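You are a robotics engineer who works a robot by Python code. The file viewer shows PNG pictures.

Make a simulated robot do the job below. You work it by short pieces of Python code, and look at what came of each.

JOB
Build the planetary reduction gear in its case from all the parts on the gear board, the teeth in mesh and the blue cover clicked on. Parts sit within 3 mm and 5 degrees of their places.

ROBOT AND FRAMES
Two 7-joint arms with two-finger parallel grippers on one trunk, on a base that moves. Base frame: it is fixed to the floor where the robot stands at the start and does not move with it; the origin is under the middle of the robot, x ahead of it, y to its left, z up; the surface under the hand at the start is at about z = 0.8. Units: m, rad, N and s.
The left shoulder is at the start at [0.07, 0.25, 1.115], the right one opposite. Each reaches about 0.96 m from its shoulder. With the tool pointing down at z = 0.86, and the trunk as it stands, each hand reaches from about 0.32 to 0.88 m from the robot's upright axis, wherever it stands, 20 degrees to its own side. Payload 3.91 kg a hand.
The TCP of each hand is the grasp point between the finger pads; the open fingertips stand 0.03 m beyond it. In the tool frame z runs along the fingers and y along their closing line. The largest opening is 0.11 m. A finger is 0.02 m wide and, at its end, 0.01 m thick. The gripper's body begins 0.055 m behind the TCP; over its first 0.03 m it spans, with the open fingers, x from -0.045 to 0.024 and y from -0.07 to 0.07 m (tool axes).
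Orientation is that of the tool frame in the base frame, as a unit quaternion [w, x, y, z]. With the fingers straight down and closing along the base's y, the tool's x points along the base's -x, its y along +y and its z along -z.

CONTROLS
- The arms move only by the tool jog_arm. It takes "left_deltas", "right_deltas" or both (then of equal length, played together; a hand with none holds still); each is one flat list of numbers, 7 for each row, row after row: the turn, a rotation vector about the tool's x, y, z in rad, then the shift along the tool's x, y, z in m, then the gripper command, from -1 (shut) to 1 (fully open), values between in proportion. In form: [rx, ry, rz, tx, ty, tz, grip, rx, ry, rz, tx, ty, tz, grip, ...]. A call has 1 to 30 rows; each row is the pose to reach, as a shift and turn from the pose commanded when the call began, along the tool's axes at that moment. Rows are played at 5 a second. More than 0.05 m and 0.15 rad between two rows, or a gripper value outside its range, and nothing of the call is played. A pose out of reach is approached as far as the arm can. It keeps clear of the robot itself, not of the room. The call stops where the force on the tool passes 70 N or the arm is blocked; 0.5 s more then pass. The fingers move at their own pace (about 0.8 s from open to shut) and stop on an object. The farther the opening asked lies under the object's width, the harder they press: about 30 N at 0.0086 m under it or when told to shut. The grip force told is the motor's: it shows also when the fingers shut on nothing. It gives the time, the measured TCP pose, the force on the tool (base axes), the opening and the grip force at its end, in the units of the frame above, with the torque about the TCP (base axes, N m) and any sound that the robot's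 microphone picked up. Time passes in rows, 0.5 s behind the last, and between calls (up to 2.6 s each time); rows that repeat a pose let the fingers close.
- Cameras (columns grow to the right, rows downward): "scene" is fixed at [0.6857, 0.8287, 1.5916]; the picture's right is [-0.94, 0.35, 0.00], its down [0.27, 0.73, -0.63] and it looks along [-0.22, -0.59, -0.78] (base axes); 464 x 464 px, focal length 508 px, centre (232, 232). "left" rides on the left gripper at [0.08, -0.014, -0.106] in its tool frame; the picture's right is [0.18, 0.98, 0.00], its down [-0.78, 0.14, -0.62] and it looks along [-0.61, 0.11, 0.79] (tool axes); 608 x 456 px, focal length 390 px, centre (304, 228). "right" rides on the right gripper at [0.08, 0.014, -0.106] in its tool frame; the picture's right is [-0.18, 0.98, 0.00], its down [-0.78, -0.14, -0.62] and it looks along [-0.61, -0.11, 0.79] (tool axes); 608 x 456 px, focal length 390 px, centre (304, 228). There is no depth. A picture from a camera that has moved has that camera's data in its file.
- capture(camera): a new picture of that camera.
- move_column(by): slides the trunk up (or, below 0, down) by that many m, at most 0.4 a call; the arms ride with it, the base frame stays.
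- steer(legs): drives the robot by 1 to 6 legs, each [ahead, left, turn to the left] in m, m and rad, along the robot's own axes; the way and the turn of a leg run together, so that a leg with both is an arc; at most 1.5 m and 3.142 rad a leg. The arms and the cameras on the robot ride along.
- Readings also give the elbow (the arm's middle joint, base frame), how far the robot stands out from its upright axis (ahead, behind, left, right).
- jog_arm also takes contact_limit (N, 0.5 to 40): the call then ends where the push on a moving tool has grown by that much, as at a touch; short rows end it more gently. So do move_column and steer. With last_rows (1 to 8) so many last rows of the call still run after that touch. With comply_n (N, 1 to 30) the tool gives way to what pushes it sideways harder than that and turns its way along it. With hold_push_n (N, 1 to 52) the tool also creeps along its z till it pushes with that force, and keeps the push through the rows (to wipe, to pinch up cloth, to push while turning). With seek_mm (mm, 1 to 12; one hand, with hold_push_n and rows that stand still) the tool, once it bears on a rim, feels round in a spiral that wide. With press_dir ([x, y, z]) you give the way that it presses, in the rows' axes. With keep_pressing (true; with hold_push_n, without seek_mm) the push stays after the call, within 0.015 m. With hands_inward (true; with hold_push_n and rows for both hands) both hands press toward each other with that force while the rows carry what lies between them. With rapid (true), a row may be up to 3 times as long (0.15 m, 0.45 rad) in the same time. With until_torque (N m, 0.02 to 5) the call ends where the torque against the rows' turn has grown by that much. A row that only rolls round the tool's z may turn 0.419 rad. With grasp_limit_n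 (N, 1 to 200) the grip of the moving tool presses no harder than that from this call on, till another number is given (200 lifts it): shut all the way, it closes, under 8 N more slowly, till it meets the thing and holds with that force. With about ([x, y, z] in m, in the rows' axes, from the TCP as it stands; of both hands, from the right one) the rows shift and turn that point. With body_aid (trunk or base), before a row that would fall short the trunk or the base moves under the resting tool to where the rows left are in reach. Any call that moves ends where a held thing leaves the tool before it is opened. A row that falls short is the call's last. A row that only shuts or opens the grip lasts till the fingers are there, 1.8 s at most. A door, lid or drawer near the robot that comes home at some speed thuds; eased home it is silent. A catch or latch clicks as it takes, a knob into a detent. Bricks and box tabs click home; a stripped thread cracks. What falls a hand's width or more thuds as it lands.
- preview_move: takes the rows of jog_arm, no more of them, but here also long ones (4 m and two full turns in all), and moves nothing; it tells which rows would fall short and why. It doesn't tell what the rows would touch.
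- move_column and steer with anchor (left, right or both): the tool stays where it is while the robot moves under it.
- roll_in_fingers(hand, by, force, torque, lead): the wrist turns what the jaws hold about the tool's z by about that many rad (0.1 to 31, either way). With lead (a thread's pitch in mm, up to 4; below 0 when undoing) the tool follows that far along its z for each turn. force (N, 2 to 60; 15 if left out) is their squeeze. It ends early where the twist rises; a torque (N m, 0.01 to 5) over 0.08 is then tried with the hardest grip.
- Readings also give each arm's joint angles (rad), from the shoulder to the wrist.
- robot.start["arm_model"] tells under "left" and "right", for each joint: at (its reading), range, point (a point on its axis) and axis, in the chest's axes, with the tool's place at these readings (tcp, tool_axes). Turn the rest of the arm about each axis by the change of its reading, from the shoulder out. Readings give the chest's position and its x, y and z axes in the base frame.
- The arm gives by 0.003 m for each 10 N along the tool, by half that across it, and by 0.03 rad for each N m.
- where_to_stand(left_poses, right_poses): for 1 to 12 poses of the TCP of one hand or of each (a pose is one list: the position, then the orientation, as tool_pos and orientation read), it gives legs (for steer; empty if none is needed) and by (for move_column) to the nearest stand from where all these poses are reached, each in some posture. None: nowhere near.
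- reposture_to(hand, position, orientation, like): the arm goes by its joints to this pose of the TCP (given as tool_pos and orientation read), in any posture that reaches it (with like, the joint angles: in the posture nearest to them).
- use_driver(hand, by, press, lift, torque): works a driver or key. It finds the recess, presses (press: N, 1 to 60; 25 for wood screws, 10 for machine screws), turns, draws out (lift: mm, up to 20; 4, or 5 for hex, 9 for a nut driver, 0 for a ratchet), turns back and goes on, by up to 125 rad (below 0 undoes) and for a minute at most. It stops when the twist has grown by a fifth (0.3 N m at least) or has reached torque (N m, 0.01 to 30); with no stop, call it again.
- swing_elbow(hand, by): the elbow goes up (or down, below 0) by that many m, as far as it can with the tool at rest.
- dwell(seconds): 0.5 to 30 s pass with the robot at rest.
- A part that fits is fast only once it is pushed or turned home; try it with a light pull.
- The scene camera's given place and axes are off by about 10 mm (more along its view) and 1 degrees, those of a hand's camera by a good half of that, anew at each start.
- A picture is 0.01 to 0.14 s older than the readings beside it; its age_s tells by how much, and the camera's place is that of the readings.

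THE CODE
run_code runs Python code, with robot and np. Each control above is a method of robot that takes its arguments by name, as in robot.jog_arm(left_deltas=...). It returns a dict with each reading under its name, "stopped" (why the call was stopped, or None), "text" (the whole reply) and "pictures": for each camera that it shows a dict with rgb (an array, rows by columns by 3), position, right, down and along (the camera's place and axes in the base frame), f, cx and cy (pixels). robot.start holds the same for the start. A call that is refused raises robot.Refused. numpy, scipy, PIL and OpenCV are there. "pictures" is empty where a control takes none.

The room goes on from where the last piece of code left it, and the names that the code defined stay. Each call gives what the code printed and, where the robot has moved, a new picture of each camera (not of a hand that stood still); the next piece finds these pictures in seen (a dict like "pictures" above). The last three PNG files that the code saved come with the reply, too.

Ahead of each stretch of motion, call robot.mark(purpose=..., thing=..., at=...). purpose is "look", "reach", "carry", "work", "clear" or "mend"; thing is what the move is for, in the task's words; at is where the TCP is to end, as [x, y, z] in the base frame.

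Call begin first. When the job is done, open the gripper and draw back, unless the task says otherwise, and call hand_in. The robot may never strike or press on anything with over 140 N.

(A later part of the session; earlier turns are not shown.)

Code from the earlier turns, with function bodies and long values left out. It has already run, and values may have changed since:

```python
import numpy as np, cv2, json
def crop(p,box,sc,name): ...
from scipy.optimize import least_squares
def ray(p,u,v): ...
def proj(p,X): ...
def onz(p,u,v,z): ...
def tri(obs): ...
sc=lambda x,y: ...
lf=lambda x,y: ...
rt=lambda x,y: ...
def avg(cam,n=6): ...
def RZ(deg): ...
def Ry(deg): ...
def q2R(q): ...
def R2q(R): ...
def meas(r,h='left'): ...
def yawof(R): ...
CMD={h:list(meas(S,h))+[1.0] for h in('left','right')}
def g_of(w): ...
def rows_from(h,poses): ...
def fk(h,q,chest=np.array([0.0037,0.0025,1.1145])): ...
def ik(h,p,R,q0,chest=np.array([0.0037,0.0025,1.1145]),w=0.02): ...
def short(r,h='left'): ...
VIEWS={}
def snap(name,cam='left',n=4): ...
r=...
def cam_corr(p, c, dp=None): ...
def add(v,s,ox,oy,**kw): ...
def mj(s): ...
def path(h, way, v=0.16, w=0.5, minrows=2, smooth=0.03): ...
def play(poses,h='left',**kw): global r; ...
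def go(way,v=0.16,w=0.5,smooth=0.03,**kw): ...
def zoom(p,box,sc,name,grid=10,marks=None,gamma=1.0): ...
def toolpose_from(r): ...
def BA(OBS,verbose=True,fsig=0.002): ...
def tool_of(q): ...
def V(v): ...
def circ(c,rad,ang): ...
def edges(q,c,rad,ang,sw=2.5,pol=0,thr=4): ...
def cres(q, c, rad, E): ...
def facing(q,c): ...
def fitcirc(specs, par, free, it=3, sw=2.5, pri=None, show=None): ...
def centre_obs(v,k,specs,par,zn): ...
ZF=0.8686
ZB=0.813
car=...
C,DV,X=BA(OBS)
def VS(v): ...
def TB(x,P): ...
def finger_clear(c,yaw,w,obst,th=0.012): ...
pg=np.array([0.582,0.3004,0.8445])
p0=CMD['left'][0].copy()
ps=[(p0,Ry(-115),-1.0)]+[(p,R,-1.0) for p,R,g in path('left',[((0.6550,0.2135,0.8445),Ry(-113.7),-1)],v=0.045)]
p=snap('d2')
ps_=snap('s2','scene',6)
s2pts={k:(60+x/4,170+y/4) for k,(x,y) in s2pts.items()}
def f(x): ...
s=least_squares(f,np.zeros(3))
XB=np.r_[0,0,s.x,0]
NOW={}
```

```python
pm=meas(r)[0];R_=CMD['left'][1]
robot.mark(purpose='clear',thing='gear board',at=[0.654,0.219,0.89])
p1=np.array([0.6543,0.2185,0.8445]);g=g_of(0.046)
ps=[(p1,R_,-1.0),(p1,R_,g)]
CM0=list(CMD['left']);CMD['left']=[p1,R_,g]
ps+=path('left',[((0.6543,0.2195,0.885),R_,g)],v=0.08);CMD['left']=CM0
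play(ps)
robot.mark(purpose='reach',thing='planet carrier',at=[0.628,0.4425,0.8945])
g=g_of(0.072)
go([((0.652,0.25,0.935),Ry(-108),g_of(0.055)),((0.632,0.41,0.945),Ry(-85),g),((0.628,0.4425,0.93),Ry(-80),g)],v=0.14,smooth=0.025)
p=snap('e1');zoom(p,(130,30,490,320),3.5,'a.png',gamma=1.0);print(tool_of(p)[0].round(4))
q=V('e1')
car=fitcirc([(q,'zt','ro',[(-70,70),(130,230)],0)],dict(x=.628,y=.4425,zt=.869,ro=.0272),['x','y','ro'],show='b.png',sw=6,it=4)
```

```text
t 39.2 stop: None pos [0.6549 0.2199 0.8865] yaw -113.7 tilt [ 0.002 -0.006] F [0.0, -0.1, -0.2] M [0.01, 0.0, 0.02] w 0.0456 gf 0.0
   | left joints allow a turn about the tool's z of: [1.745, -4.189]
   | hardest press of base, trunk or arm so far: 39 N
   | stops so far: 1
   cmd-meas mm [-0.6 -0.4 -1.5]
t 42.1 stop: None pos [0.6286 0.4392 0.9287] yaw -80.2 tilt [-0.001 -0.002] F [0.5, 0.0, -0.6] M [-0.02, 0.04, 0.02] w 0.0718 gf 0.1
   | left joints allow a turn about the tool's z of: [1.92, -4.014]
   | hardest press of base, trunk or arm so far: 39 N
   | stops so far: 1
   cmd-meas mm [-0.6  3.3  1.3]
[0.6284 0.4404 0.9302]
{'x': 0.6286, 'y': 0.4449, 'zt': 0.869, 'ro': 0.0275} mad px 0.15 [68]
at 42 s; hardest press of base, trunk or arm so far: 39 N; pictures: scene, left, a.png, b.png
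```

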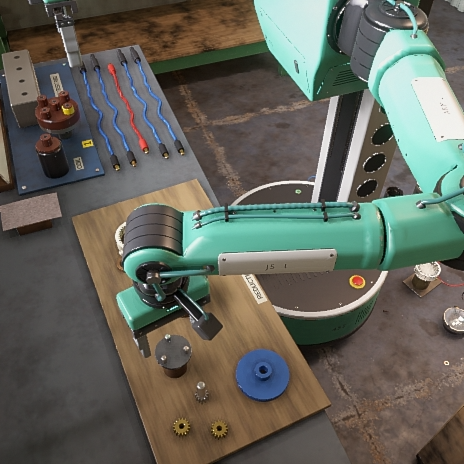

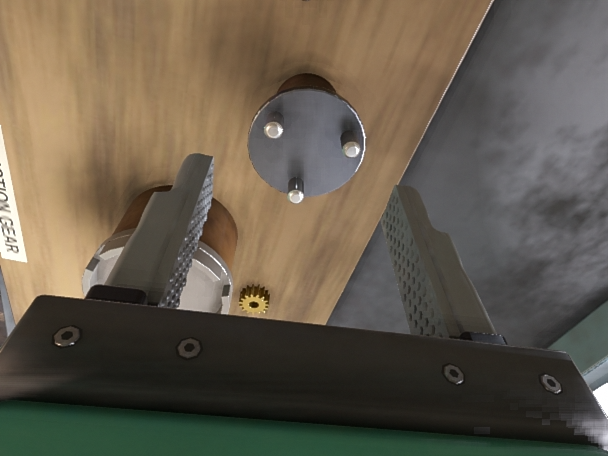

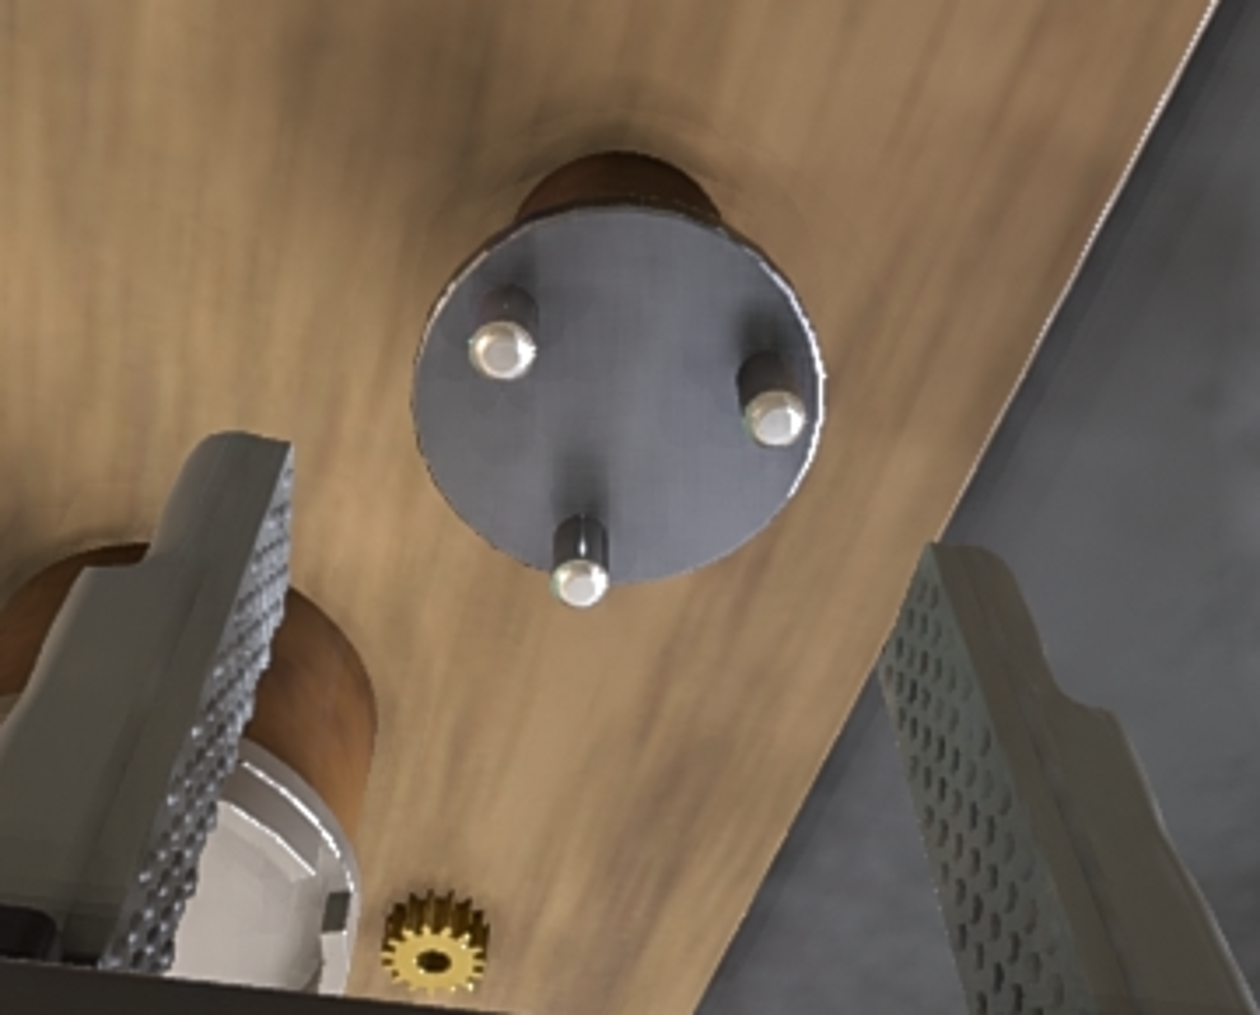

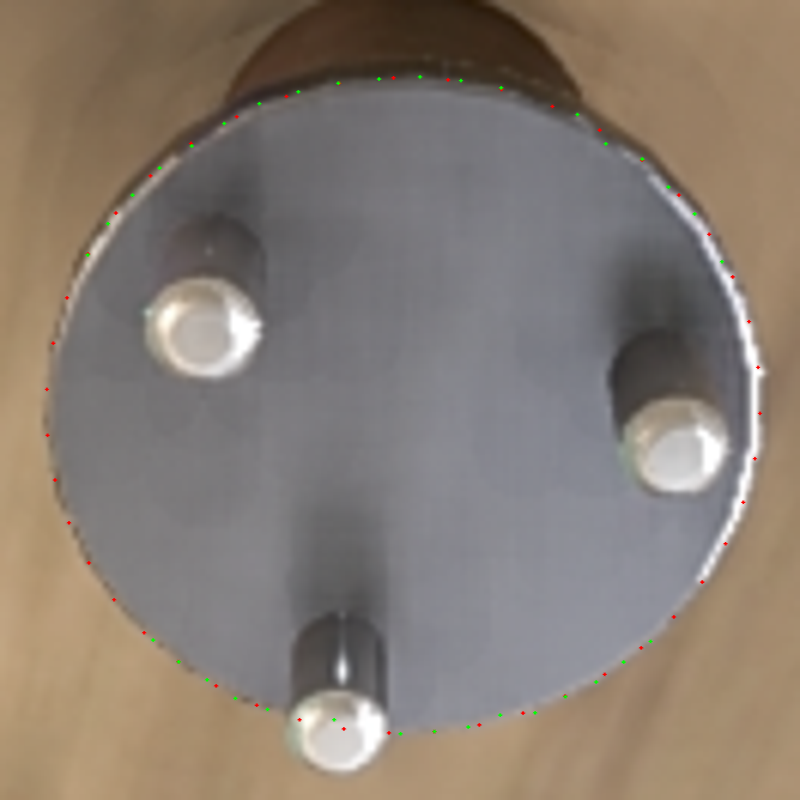

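```python
pg=np.array([0.6286,0.4449,0.8935])
ps=path('left',[(pg,Ry(-80),g_of(0.064))],v=0.06)
ps+=[(pg,Ry(-80),-1.0)]
play(ps)
p=snap('e2');print(tool_of(p)[0].round(4))
if 0.05<r['left_grip_width']<0.058:
    robot.mark(purpose='carry',thing='planet carrier',at=[0.5774,0.3249,0.91])
    ps=[(pg+[0,0,dz],Ry(-80),-1.0) for dz in np.arange(0.005,0.0601,0.005)]
    play(ps,contact_limit=7)
    p=snap('e3');zoom(p,(160,50,460,300),4,'a.png',gamma=0.8);print(tool_of(p)[0].round(4))
    crop(snap('s3','scene'),(110,250,250,400),7,'b.png')
```

```text
t 44.6 stop: None pos [0.6294 0.4449 0.894 ] yaw -80.3 tilt [ 0.005 -0.004] F [2.0, -0.9, 0.1] M [-0.05, -0.03, -0.03] w 0.0547 gf 29.5
   | left joints allow a turn about the tool's z of: [1.92, -4.014]
   | hardest press of base, trunk or arm so far: 39 N
   | stops so far: 1
   cmd-meas mm [-0.8  0.  -0.5]
[0.6303 0.4434 0.8945]
t 47.5 stop: None pos [0.6283 0.4455 0.9544] yaw -80.3 tilt [ 0.002 -0.004] F [-0.4, -0.6, -1.8] M [0.01, 0.01, 0.01] w 0.0547 gf 30.1
   | left joints allow a turn about the tool's z of: [1.92, -4.014]
   | hardest press of base, trunk or arm so far: 39 N
   | stops so far: 1
   cmd-meas mm [ 0.3 -0.6 -0.9]
[0.6274 0.4454 0.954 ]
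at 48 s; hardest press of base, trunk or arm so far: 39 N; pictures: scene, left, a.png, b.png
```

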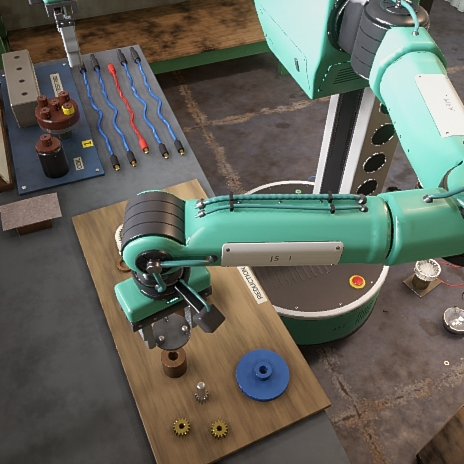

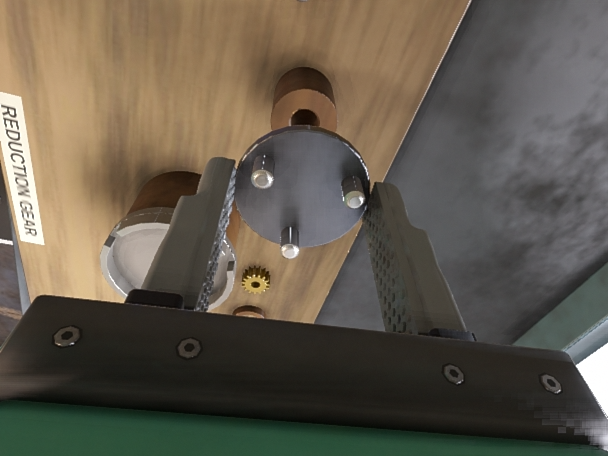

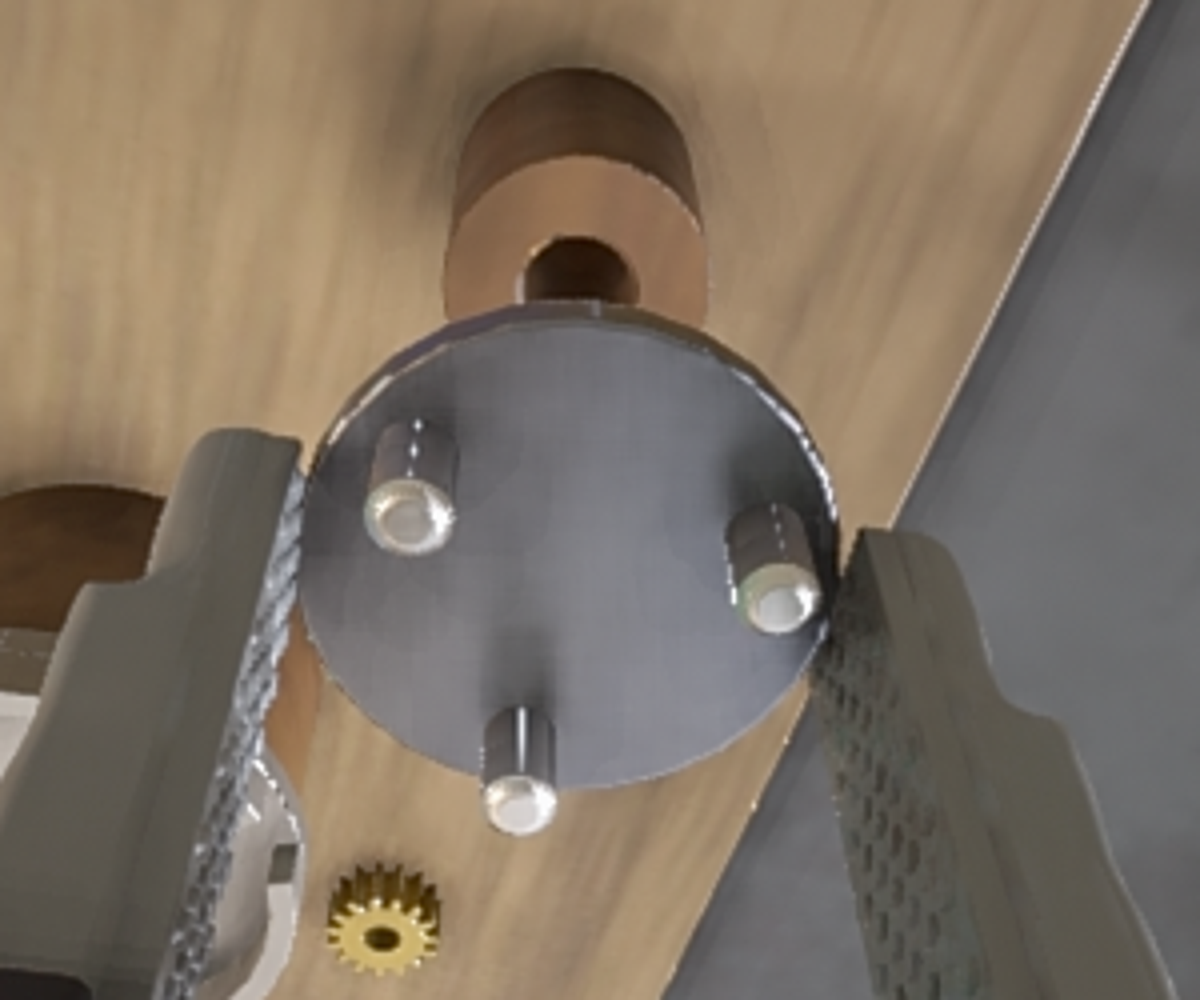

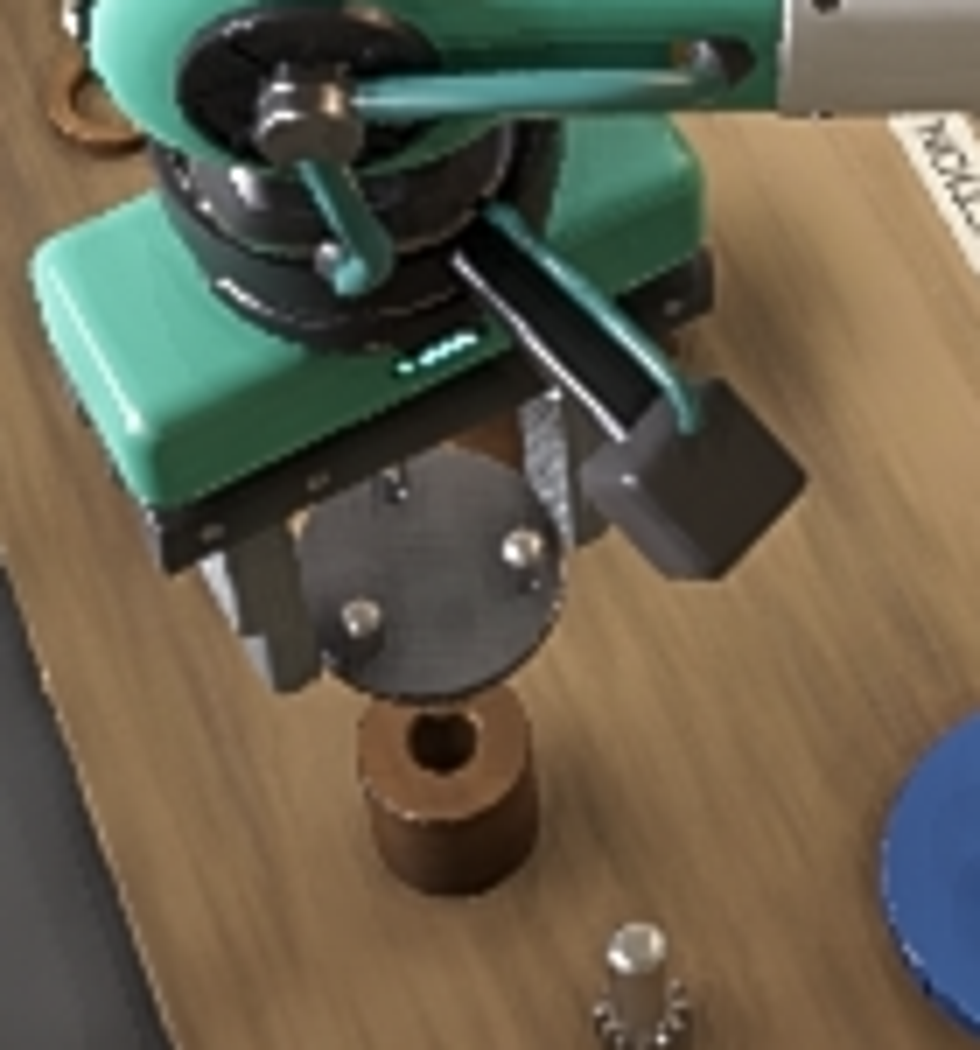

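```python
q=V('e3')
hold=fitcirc([(q,'zt','ro',(-85,85),0),(q,'zt','ri',(-80,80),0),(q,'zb','ro',(-60,60),0)],dict(x=.6286,y=.4445,zt=.857,zb=ZB,ro=.018,ri=.0078),['x','y','zt','ro','ri'],show='a.png',sw=5,it=4)
def inhand(v,P):
    p,R=tool_of(VIEWS[v]);return R.T@(np.array(P)-p)
for v,z in(('e2',.869),('e3',.9285)):
    q=V(v);p,R=tool_of(VIEWS[v])
    ch=fitcirc([(q,'zt','ro',[(-70,70),(120,165),(185,240)],0)],dict(x=p[0],y=p[1],zt=z,ro=.0275),['x','y','zt'],show='b.png',sw=4,it=4)
    print(inhand(v,[ch['x'],ch['y'],ch['zt']]).round(4))
robot.mark(purpose='carry',thing='planet carrier',at=[0.5774,0.3249,0.91])
go([((0.622,0.43,0.978),Ry(-80),-1),((0.583,0.338,0.978),Ry(-80),-1),((0.5774,0.3249,0.965),Ry(-80),-1)],v=0.10,smooth=0.015)
p=snap('e4');zoom(p,(160,30,460,280),4,'c.png',gamma=0.8);print(tool_of(p)[0].round(4))
```

```text
{'x': 0.6289, 'y': 0.445, 'zt': 0.8525, 'zb': 0.813, 'ro': 0.0187, 'ri': 0.0077} mad px 0.13 [55, 51, 40]
{'x': 0.6296, 'y': 0.4439, 'zt': 0.8684, 'ro': 0.0275} mad px 0.14 [74]
[ 0.0007 -0.0007  0.0262]
{'x': 0.6263, 'y': 0.4468, 'zt': 0.9295, 'ro': 0.0275} mad px 0.22 [71]
[ 0.0016 -0.0009  0.0245]
t 49.9 stop: None pos [0.5756 0.3251 0.9652] yaw -80.3 tilt [ 0.002 -0.004] F [0.6, 0.2, -1.8] M [-0.01, -0.01, 0.0] w 0.0547 gf 29.5
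   | left joints allow a turn about the tool's z of: [2.269, -3.665]
   | hardest press of base, trunk or arm so far: 39 N
   | stops so far: 1
   cmd-meas mm [ 1.8 -0.2 -0.2]
[0.5751 0.3254 0.9636]
at 50 s; hardest press of base, trunk or arm so far: 39 N; pictures: scene, left, a.png, b.png, c.png
```

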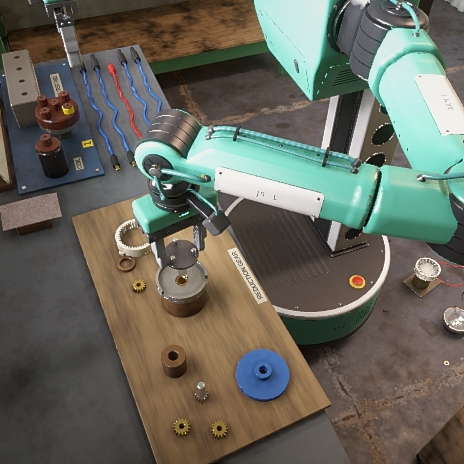

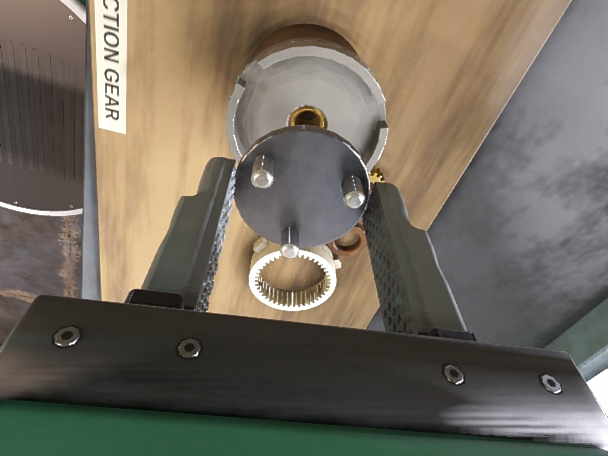

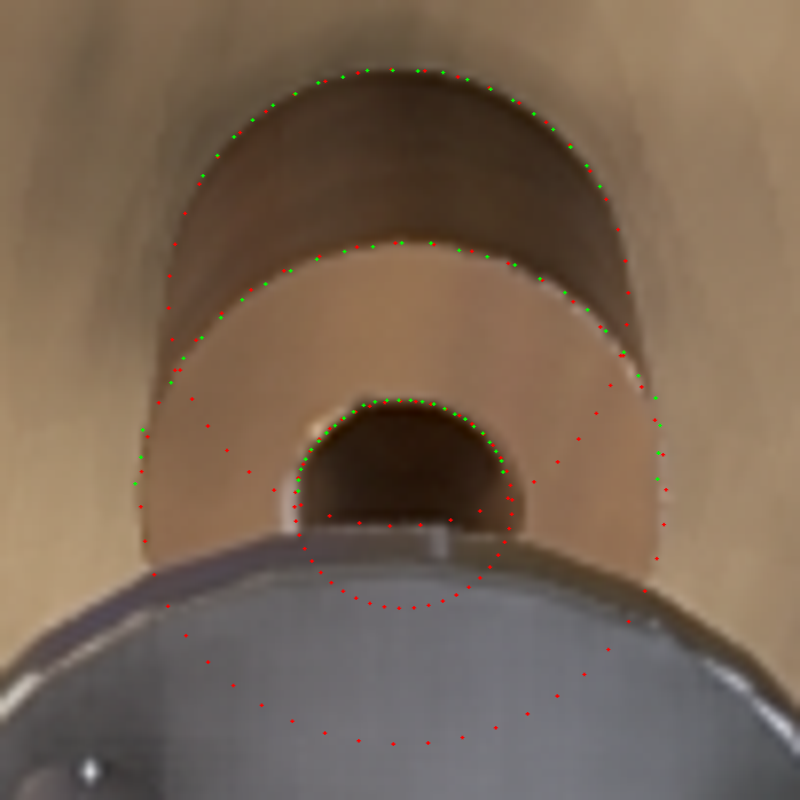

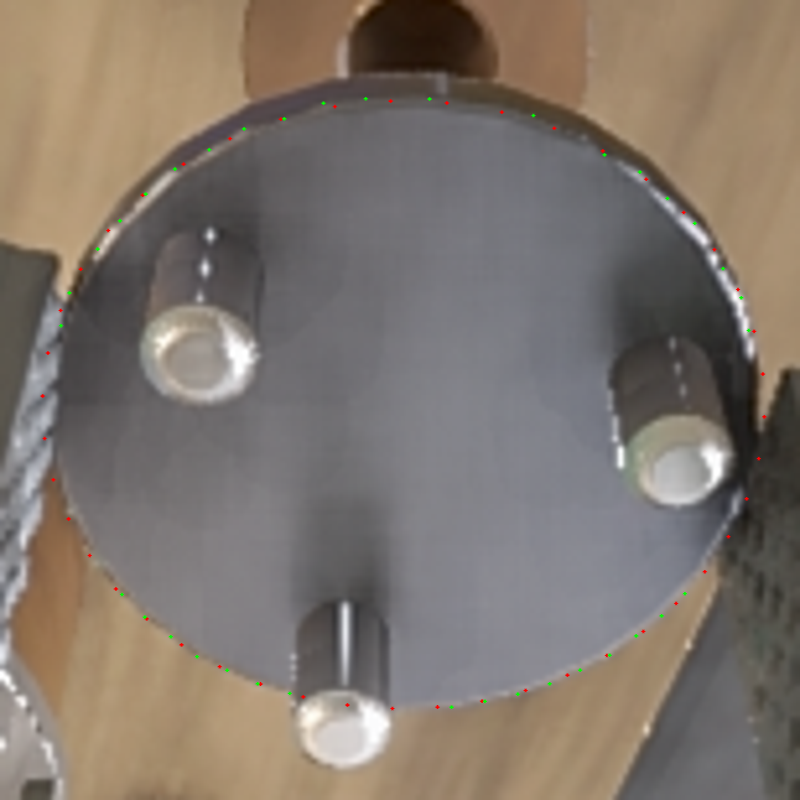

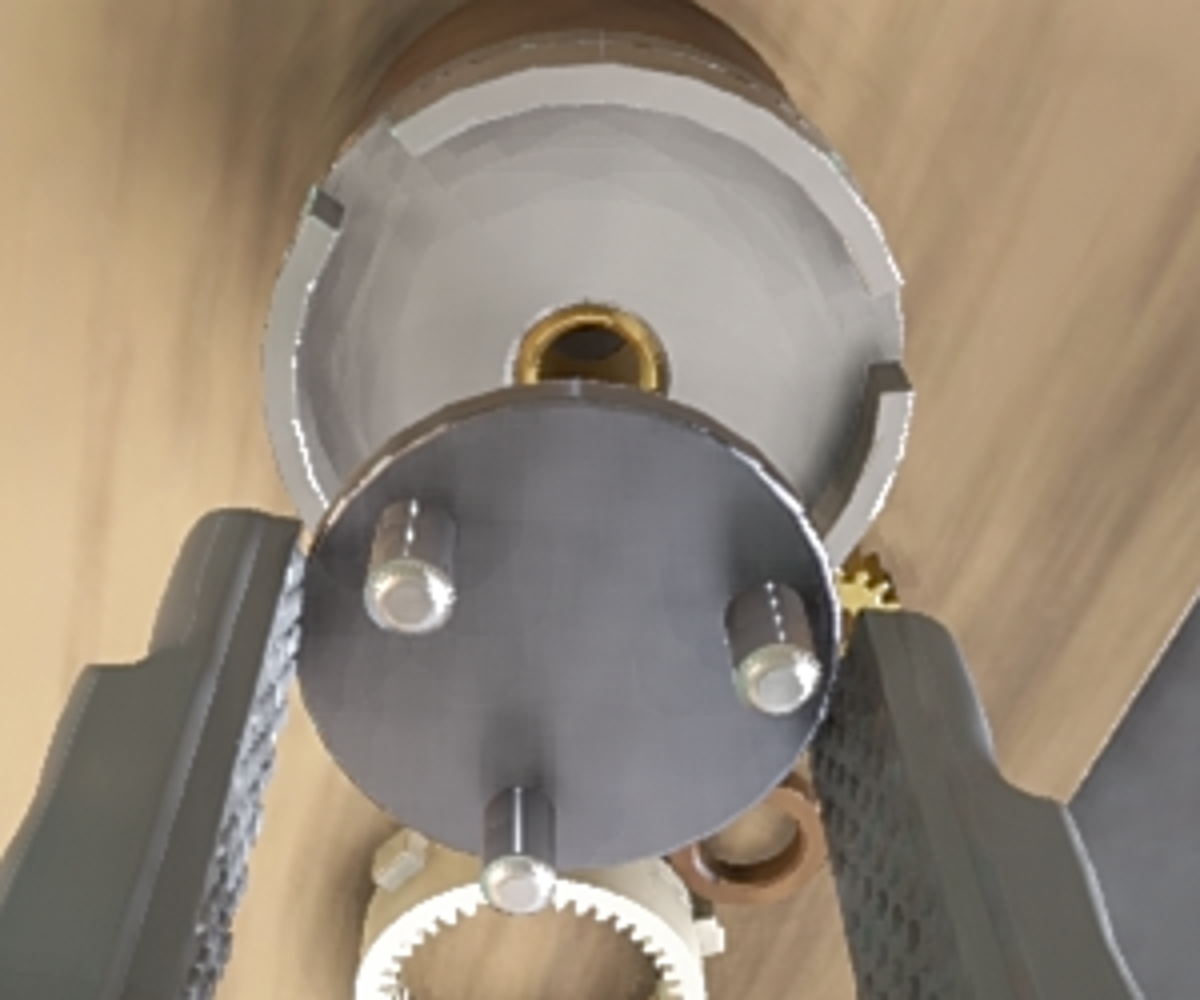

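```python
q=V('e4');pt,Rt=tool_of(VIEWS['e4'])
cs=fitcirc([(q,'zr','ro',[(-105,-60),(-30,60),(90,115)],0),(q,'zr','ri',[(-105,-60),(-30,60),(90,115)],0)],dict(x=.5774,y=.3249,zr=.879,ro=.0424,ri=.0381),['x','y','zr'],show='a.png',sw=4,it=4)
cs2=fitcirc([(q,'zr','ro',[(-105,-60),(-30,60),(90,115)],0),(q,'zr','ri',[(-105,-60),(-30,60),(90,115)],0)],dict(x=.5774,y=.3249,zr=.879,ro=.0424,ri=.0381),['x','y'],sw=4,it=4)
bs=fitcirc([(q,'z','ri',(-90,90),0)],dict(x=cs['x'],y=cs['y'],z=.8675,ri=.0073),['x','y'],show='b.png',sw=2)
ch=fitcirc([(q,'zt','ro',[(-70,70),(120,165),(185,240)],0)],dict(x=pt[0],y=pt[1],zt=pt[2]-0.0255,ro=.0275),['x','y','ro'],sw=4,it=4)
print(inhand('e4',[ch['x'],ch['y'],ch['zt']]).round(4))
pins=[(410,599),(778,680),(520,886)]
for z in(0.012,0.013,0.014,0.015):
    PP=np.array([onz(q,160+x/4,30+y/4,ch['zt']+z) for x,y in pins]);m=PP.mean(0);print(z,m.round(4),np.linalg.norm(PP-m,axis=1).round(4))
```

```text
{'x': 0.5776, 'y': 0.3263, 'zr': 0.8776, 'ro': 0.0424, 'ri': 0.0381} mad px 0.25 [45, 48]
{'x': 0.5774, 'y': 0.3266, 'zr': 0.879, 'ro': 0.0424, 'ri': 0.0381} mad px 0.26 [44, 41]
{'x': 0.5779, 'y': 0.3274, 'z': 0.8675, 'ri': 0.0073} mad px 0.14 [55]
{'x': 0.5743, 'y': 0.3258, 'zt': 0.9381, 'ro': 0.0275} mad px 0.25 [64]
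[ 0.0007 -0.0007  0.0255]
0.012 [0.5743 0.3265 0.9501] [0.0201 0.0199 0.0204]
0.013 [0.574  0.3271 0.9511] [0.0199 0.0198 0.0202]
0.014 [0.5738 0.3278 0.9521] [0.0197 0.0196 0.02  ]
0.015 [0.5735 0.3285 0.9531] [0.0196 0.0194 0.0199]
at 50 s; hardest press of base, trunk or arm so far: 39 N; pictures: a.png, b.png
```

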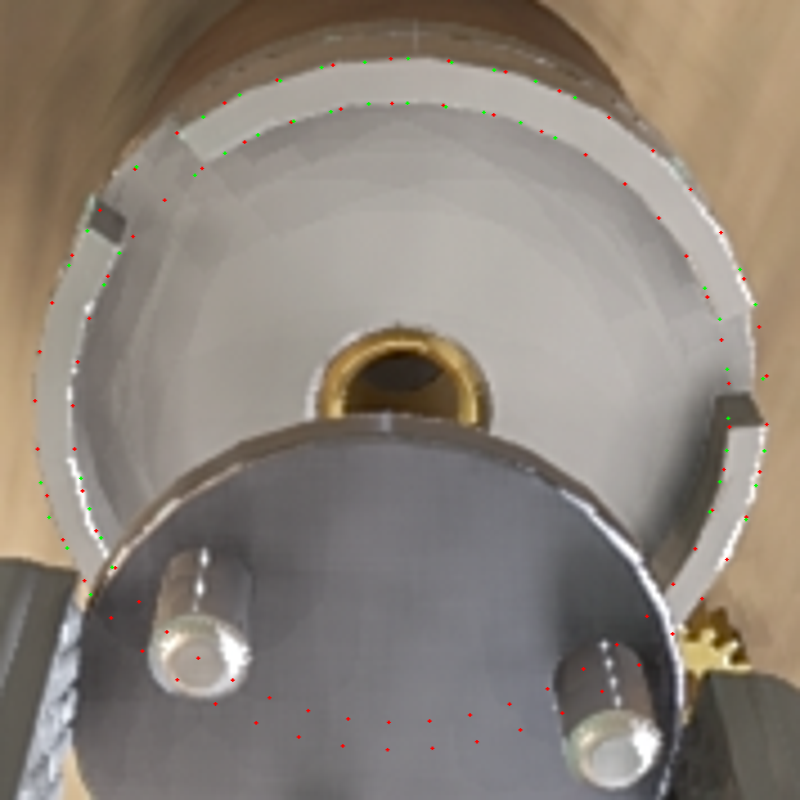

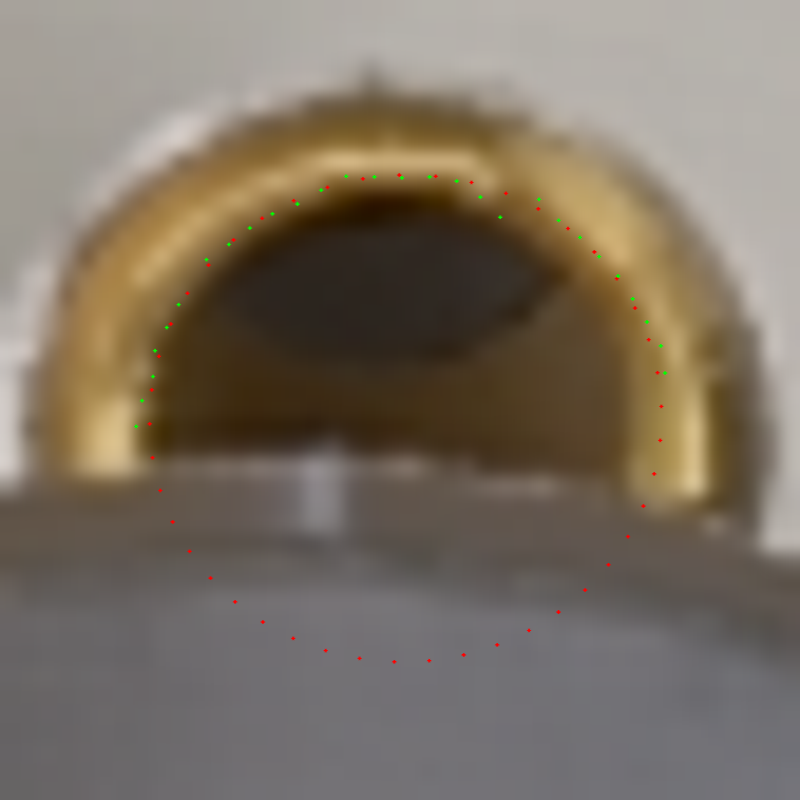

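```python
CASE=np.array([0.5775,0.3265])
p1=np.array([0.5784,0.3262])
ps=[(np.r_[p1,z],Ry(-80),-1) for z in (0.961,0.957,0.954,0.951,0.948,0.945,0.942,0.939,0.935,0.931,0.927,0.923,0.919,0.915,0.912,0.9105)]
play(ps,contact_limit=7)
p=snap('e5');zoom(p,(160,50,460,300),4,'a.png',gamma=0.8);print(tool_of(p)[0].round(4))
```

```text
t 53.4 stop: None pos [0.5778 0.3266 0.9106] yaw -80.3 tilt [ 0.002 -0.004] F [-0.9, -1.1, -1.4] M [-0.04, -0.02, -0.01] w 0.0547 gf 30.5
   | left joints allow a turn about the tool's z of: [2.269, -3.665]
   | hardest press of base, trunk or arm so far: 39 N
   | stops so far: 1
   cmd-meas mm [ 0.6 -0.4 -0.1]
[0.5786 0.3274 0.9113]
at 53 s; hardest press of base, trunk or arm so far: 39 N; pictures: scene, left, a.png
```

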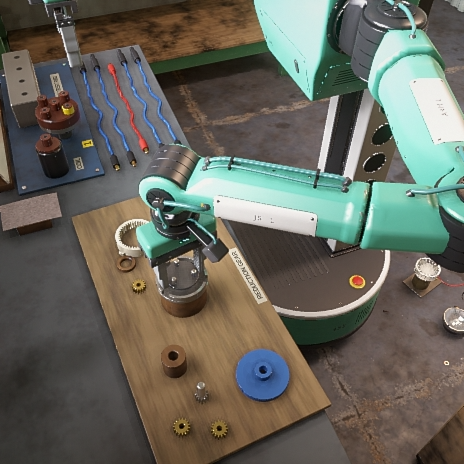

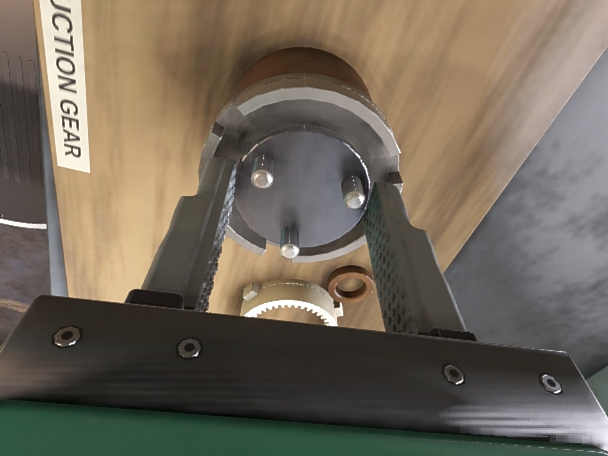

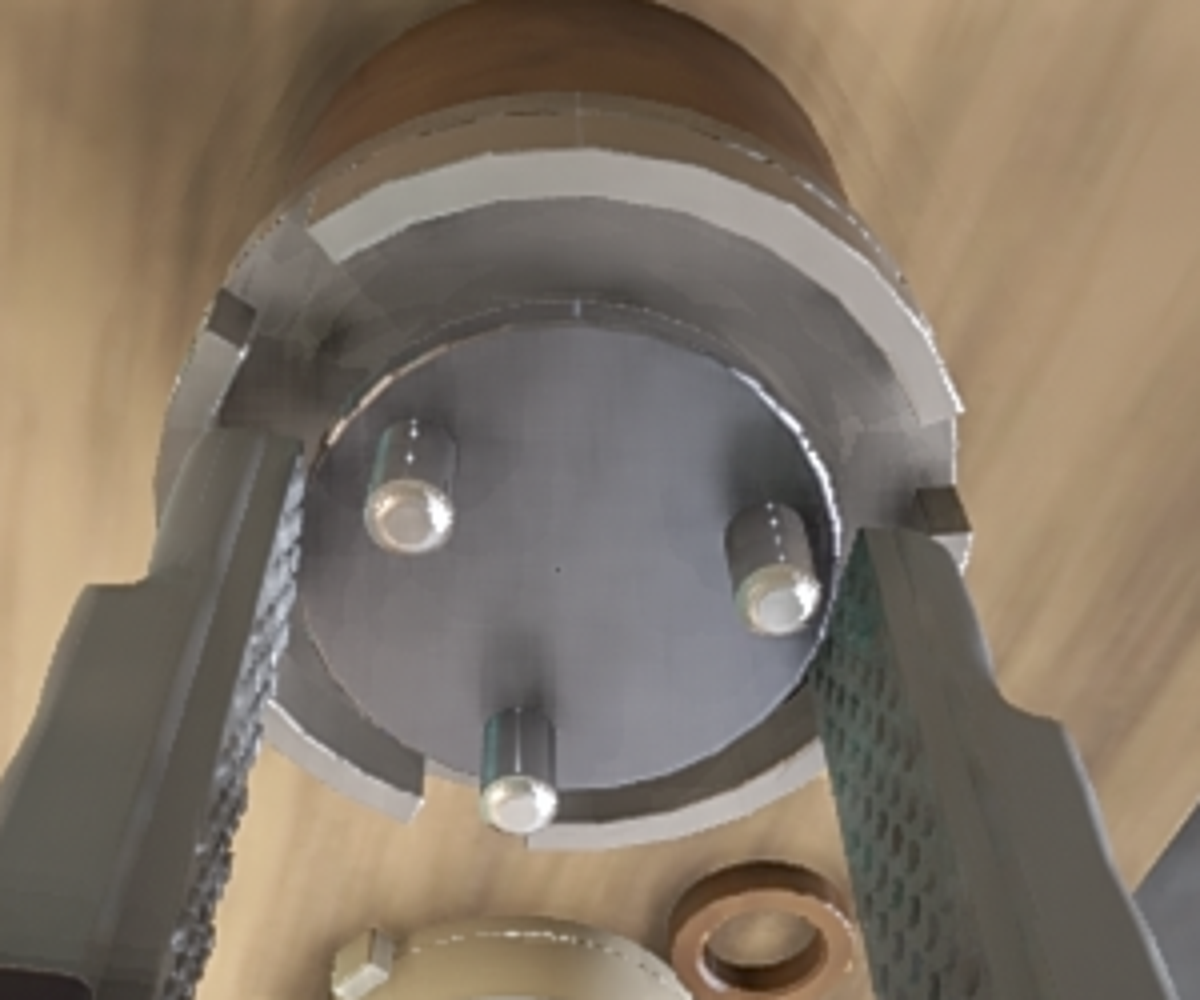

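```python
p0=CMD['left'][0].copy();R_=CMD['left'][1]
robot.mark(purpose='clear',thing='planet carrier',at=[float(p0[0]),float(p0[1]),0.935])
g=g_of(0.066)
ps=[(p0,R_,g)]+[(p0+[0,0,dz],R_,g) for dz in(0.004,0.013,0.021,0.025)]
play(ps)
p=snap('e6');zoom(p,(160,30,460,280),4,'a.png',gamma=0.8);print(tool_of(p)[0].round(4))
q=V('e6')
cs=fitcirc([(q,'zr','ro',[(-80,-62),(-30,60),(92,110),(130,170),(205,240)],0),(q,'zr','ri',[(-80,-62),(-30,60),(92,110),(130,170),(205,240)],0)],dict(x=.5775,y=.3265,zr=.8785,ro=.0424,ri=.0381),['x','y'],show='b.png',sw=4,it=4)
```

```text
t 55.1 stop: None pos [0.5792 0.3266 0.9352] yaw -80.2 tilt [ 0.002 -0.004] F [-0.4, -0.4, -1.4] M [-0.01, 0.02, -0.03] w 0.0654 gf 0.0
   | left joints allow a turn about the tool's z of: [2.269, -3.665]
   | hardest press of base, trunk or arm so far: 39 N
   | stops so far: 1
   cmd-meas mm [-0.8 -0.4  0.3]
[0.578  0.3256 0.9343]
{'x': 0.5775, 'y': 0.326, 'zr': 0.8785, 'ro': 0.0424, 'ri': 0.0381} mad px 0.48 [50, 49]
at 55 s; hardest press of base, trunk or arm so far: 39 N; pictures: scene, left, a.png, b.png
```

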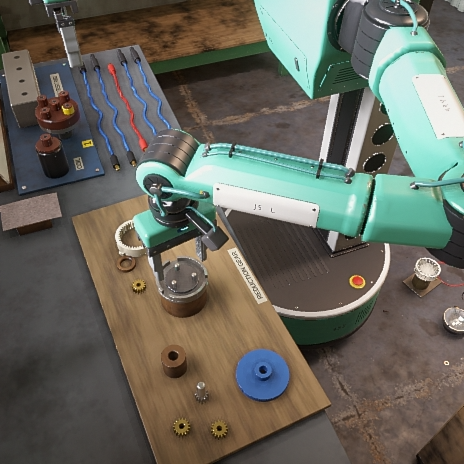

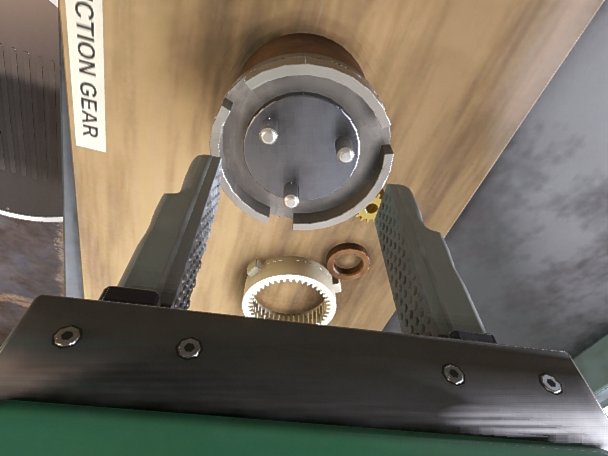

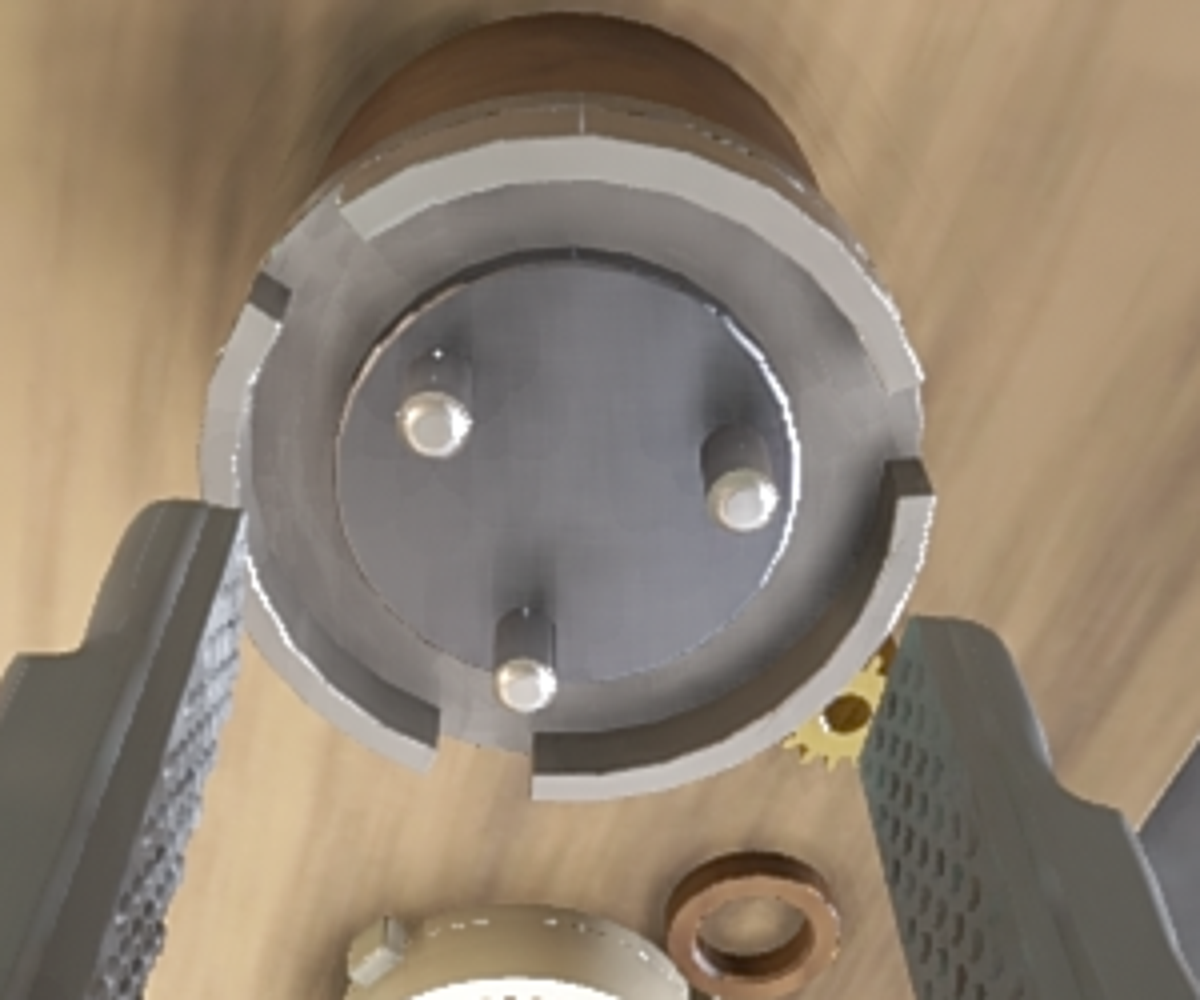

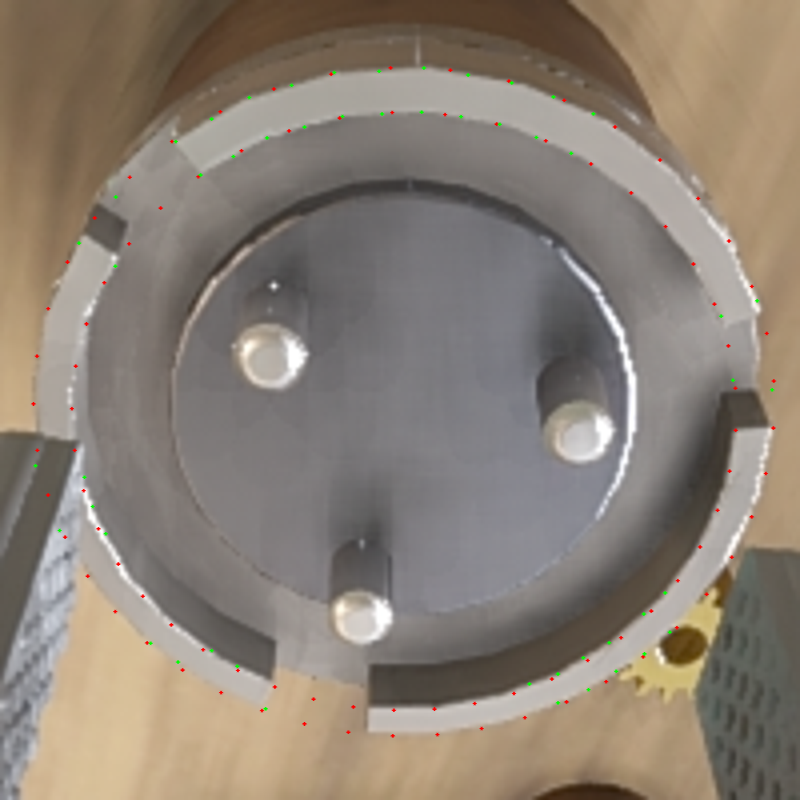

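```python
q=V('e6')
ARC=[(-80,-62),(-30,60),(92,110),(130,170),(205,240)]
cs=fitcirc([(q,'zr','ro',ARC,0),(q,'zr','ri',ARC,0)],dict(x=.5775,y=.3265,zr=.8780,ro=.0420,ri=.0378),['x','y','ro','ri'],show='b.png',sw=2,it=3)
pl=fitcirc([(q,'zt','ro',[(-70,70),(110,165),(190,260)],0)],dict(x=cs['x'],y=cs['y'],zt=.8745,ro=.0275),['x','y','zt'],show='a.png',sw=4,it=4)
pl2=fitcirc([(q,'zt','ro',[(-70,70),(110,165),(190,260)],0)],dict(x=cs['x'],y=cs['y'],zt=.8745,ro=.0275),['ro','zt'],sw=4,it=4)
pins=[(434,425),(743,500),(525,686)]
for z in(0.884,0.886,0.888):
    PP=np.array([onz(q,160+x/4,30+y/4,z) for x,y in pins]);m=PP.mean(0);print(z,m.round(4),np.linalg.norm(PP-m,axis=1).round(4),np.degrees(np.arctan2(*(PP-m)[:,1::-1].T)).round(1))
def polar(q,u,v,z,c):
    P=onz(q,u,v,z);return round(float(np.degrees(np.arctan2(P[1]-c[1],P[0]-c[0]))),1),round(float(np.hypot(P[0]-c[0],P[1]-c[1])),4)
cc=(cs['x'],cs['y'])
for x,y in[(341,208),(366,240),(248,301),(279,322),(921,384),(888,393),(932,496),(897,496),(532,799),(533,772),(425,773),(437,750)]: print((x,y),polar(q,160+x/4,30+y/4,cs['zr'],cc))
for x,y in[(262,272),(292,290),(920,459),(886,461),(533,733),(440,709)]: print('floor',(x,y),polar(q,160+x/4,30+y/4,ZF,cc))
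```

```text
{'x': 0.5776, 'y': 0.326, 'zr': 0.878, 'ro': 0.0422, 'ri': 0.0379} mad px 0.14 [47, 56]
{'x': 0.5771, 'y': 0.3254, 'zt': 0.8714, 'ro': 0.0275} mad px 0.36 [75]
{'x': 0.5776, 'y': 0.326, 'zt': 0.8718, 'ro': 0.0276} mad px 0.41 [77]
0.884 [0.5774 0.3259 0.884 ] [0.0202 0.0202 0.0203] [155.2  35.4 -84.6]
0.886 [0.577  0.3269 0.886 ] [0.02   0.0199 0.02  ] [155.2  35.4 -84.6]
0.888 [0.5766 0.328  0.888 ] [0.0197 0.0197 0.0198] [155.2  35.4 -84.6]
(341, 208) (143.6, 0.0422)
(366, 240) (143.4, 0.0382)
(248, 301) (163.2, 0.0425)
(279, 322) (163.2, 0.0387)
(921, 384) (43.0, 0.0418)
(888, 393) (43.6, 0.0382)
(932, 496) (23.7, 0.0418)
(897, 496) (24.1, 0.0378)
(532, 799) (-76.6, 0.0422)
(533, 772) (-77.1, 0.0377)
(425, 773) (-96.6, 0.042)
(437, 750) (-96.8, 0.0379)
floor (262, 272) (163.5, 0.0423)
floor (292, 290) (163.2, 0.0386)
floor (920, 459) (23.7, 0.0421)
floor (886, 461) (23.6, 0.0381)
floor (533, 733) (-77.2, 0.0383)
floor (440, 709) (-96.9, 0.0381)
at 55 s; hardest press of base, trunk or arm so far: 39 N; pictures: b.png, a.png
```

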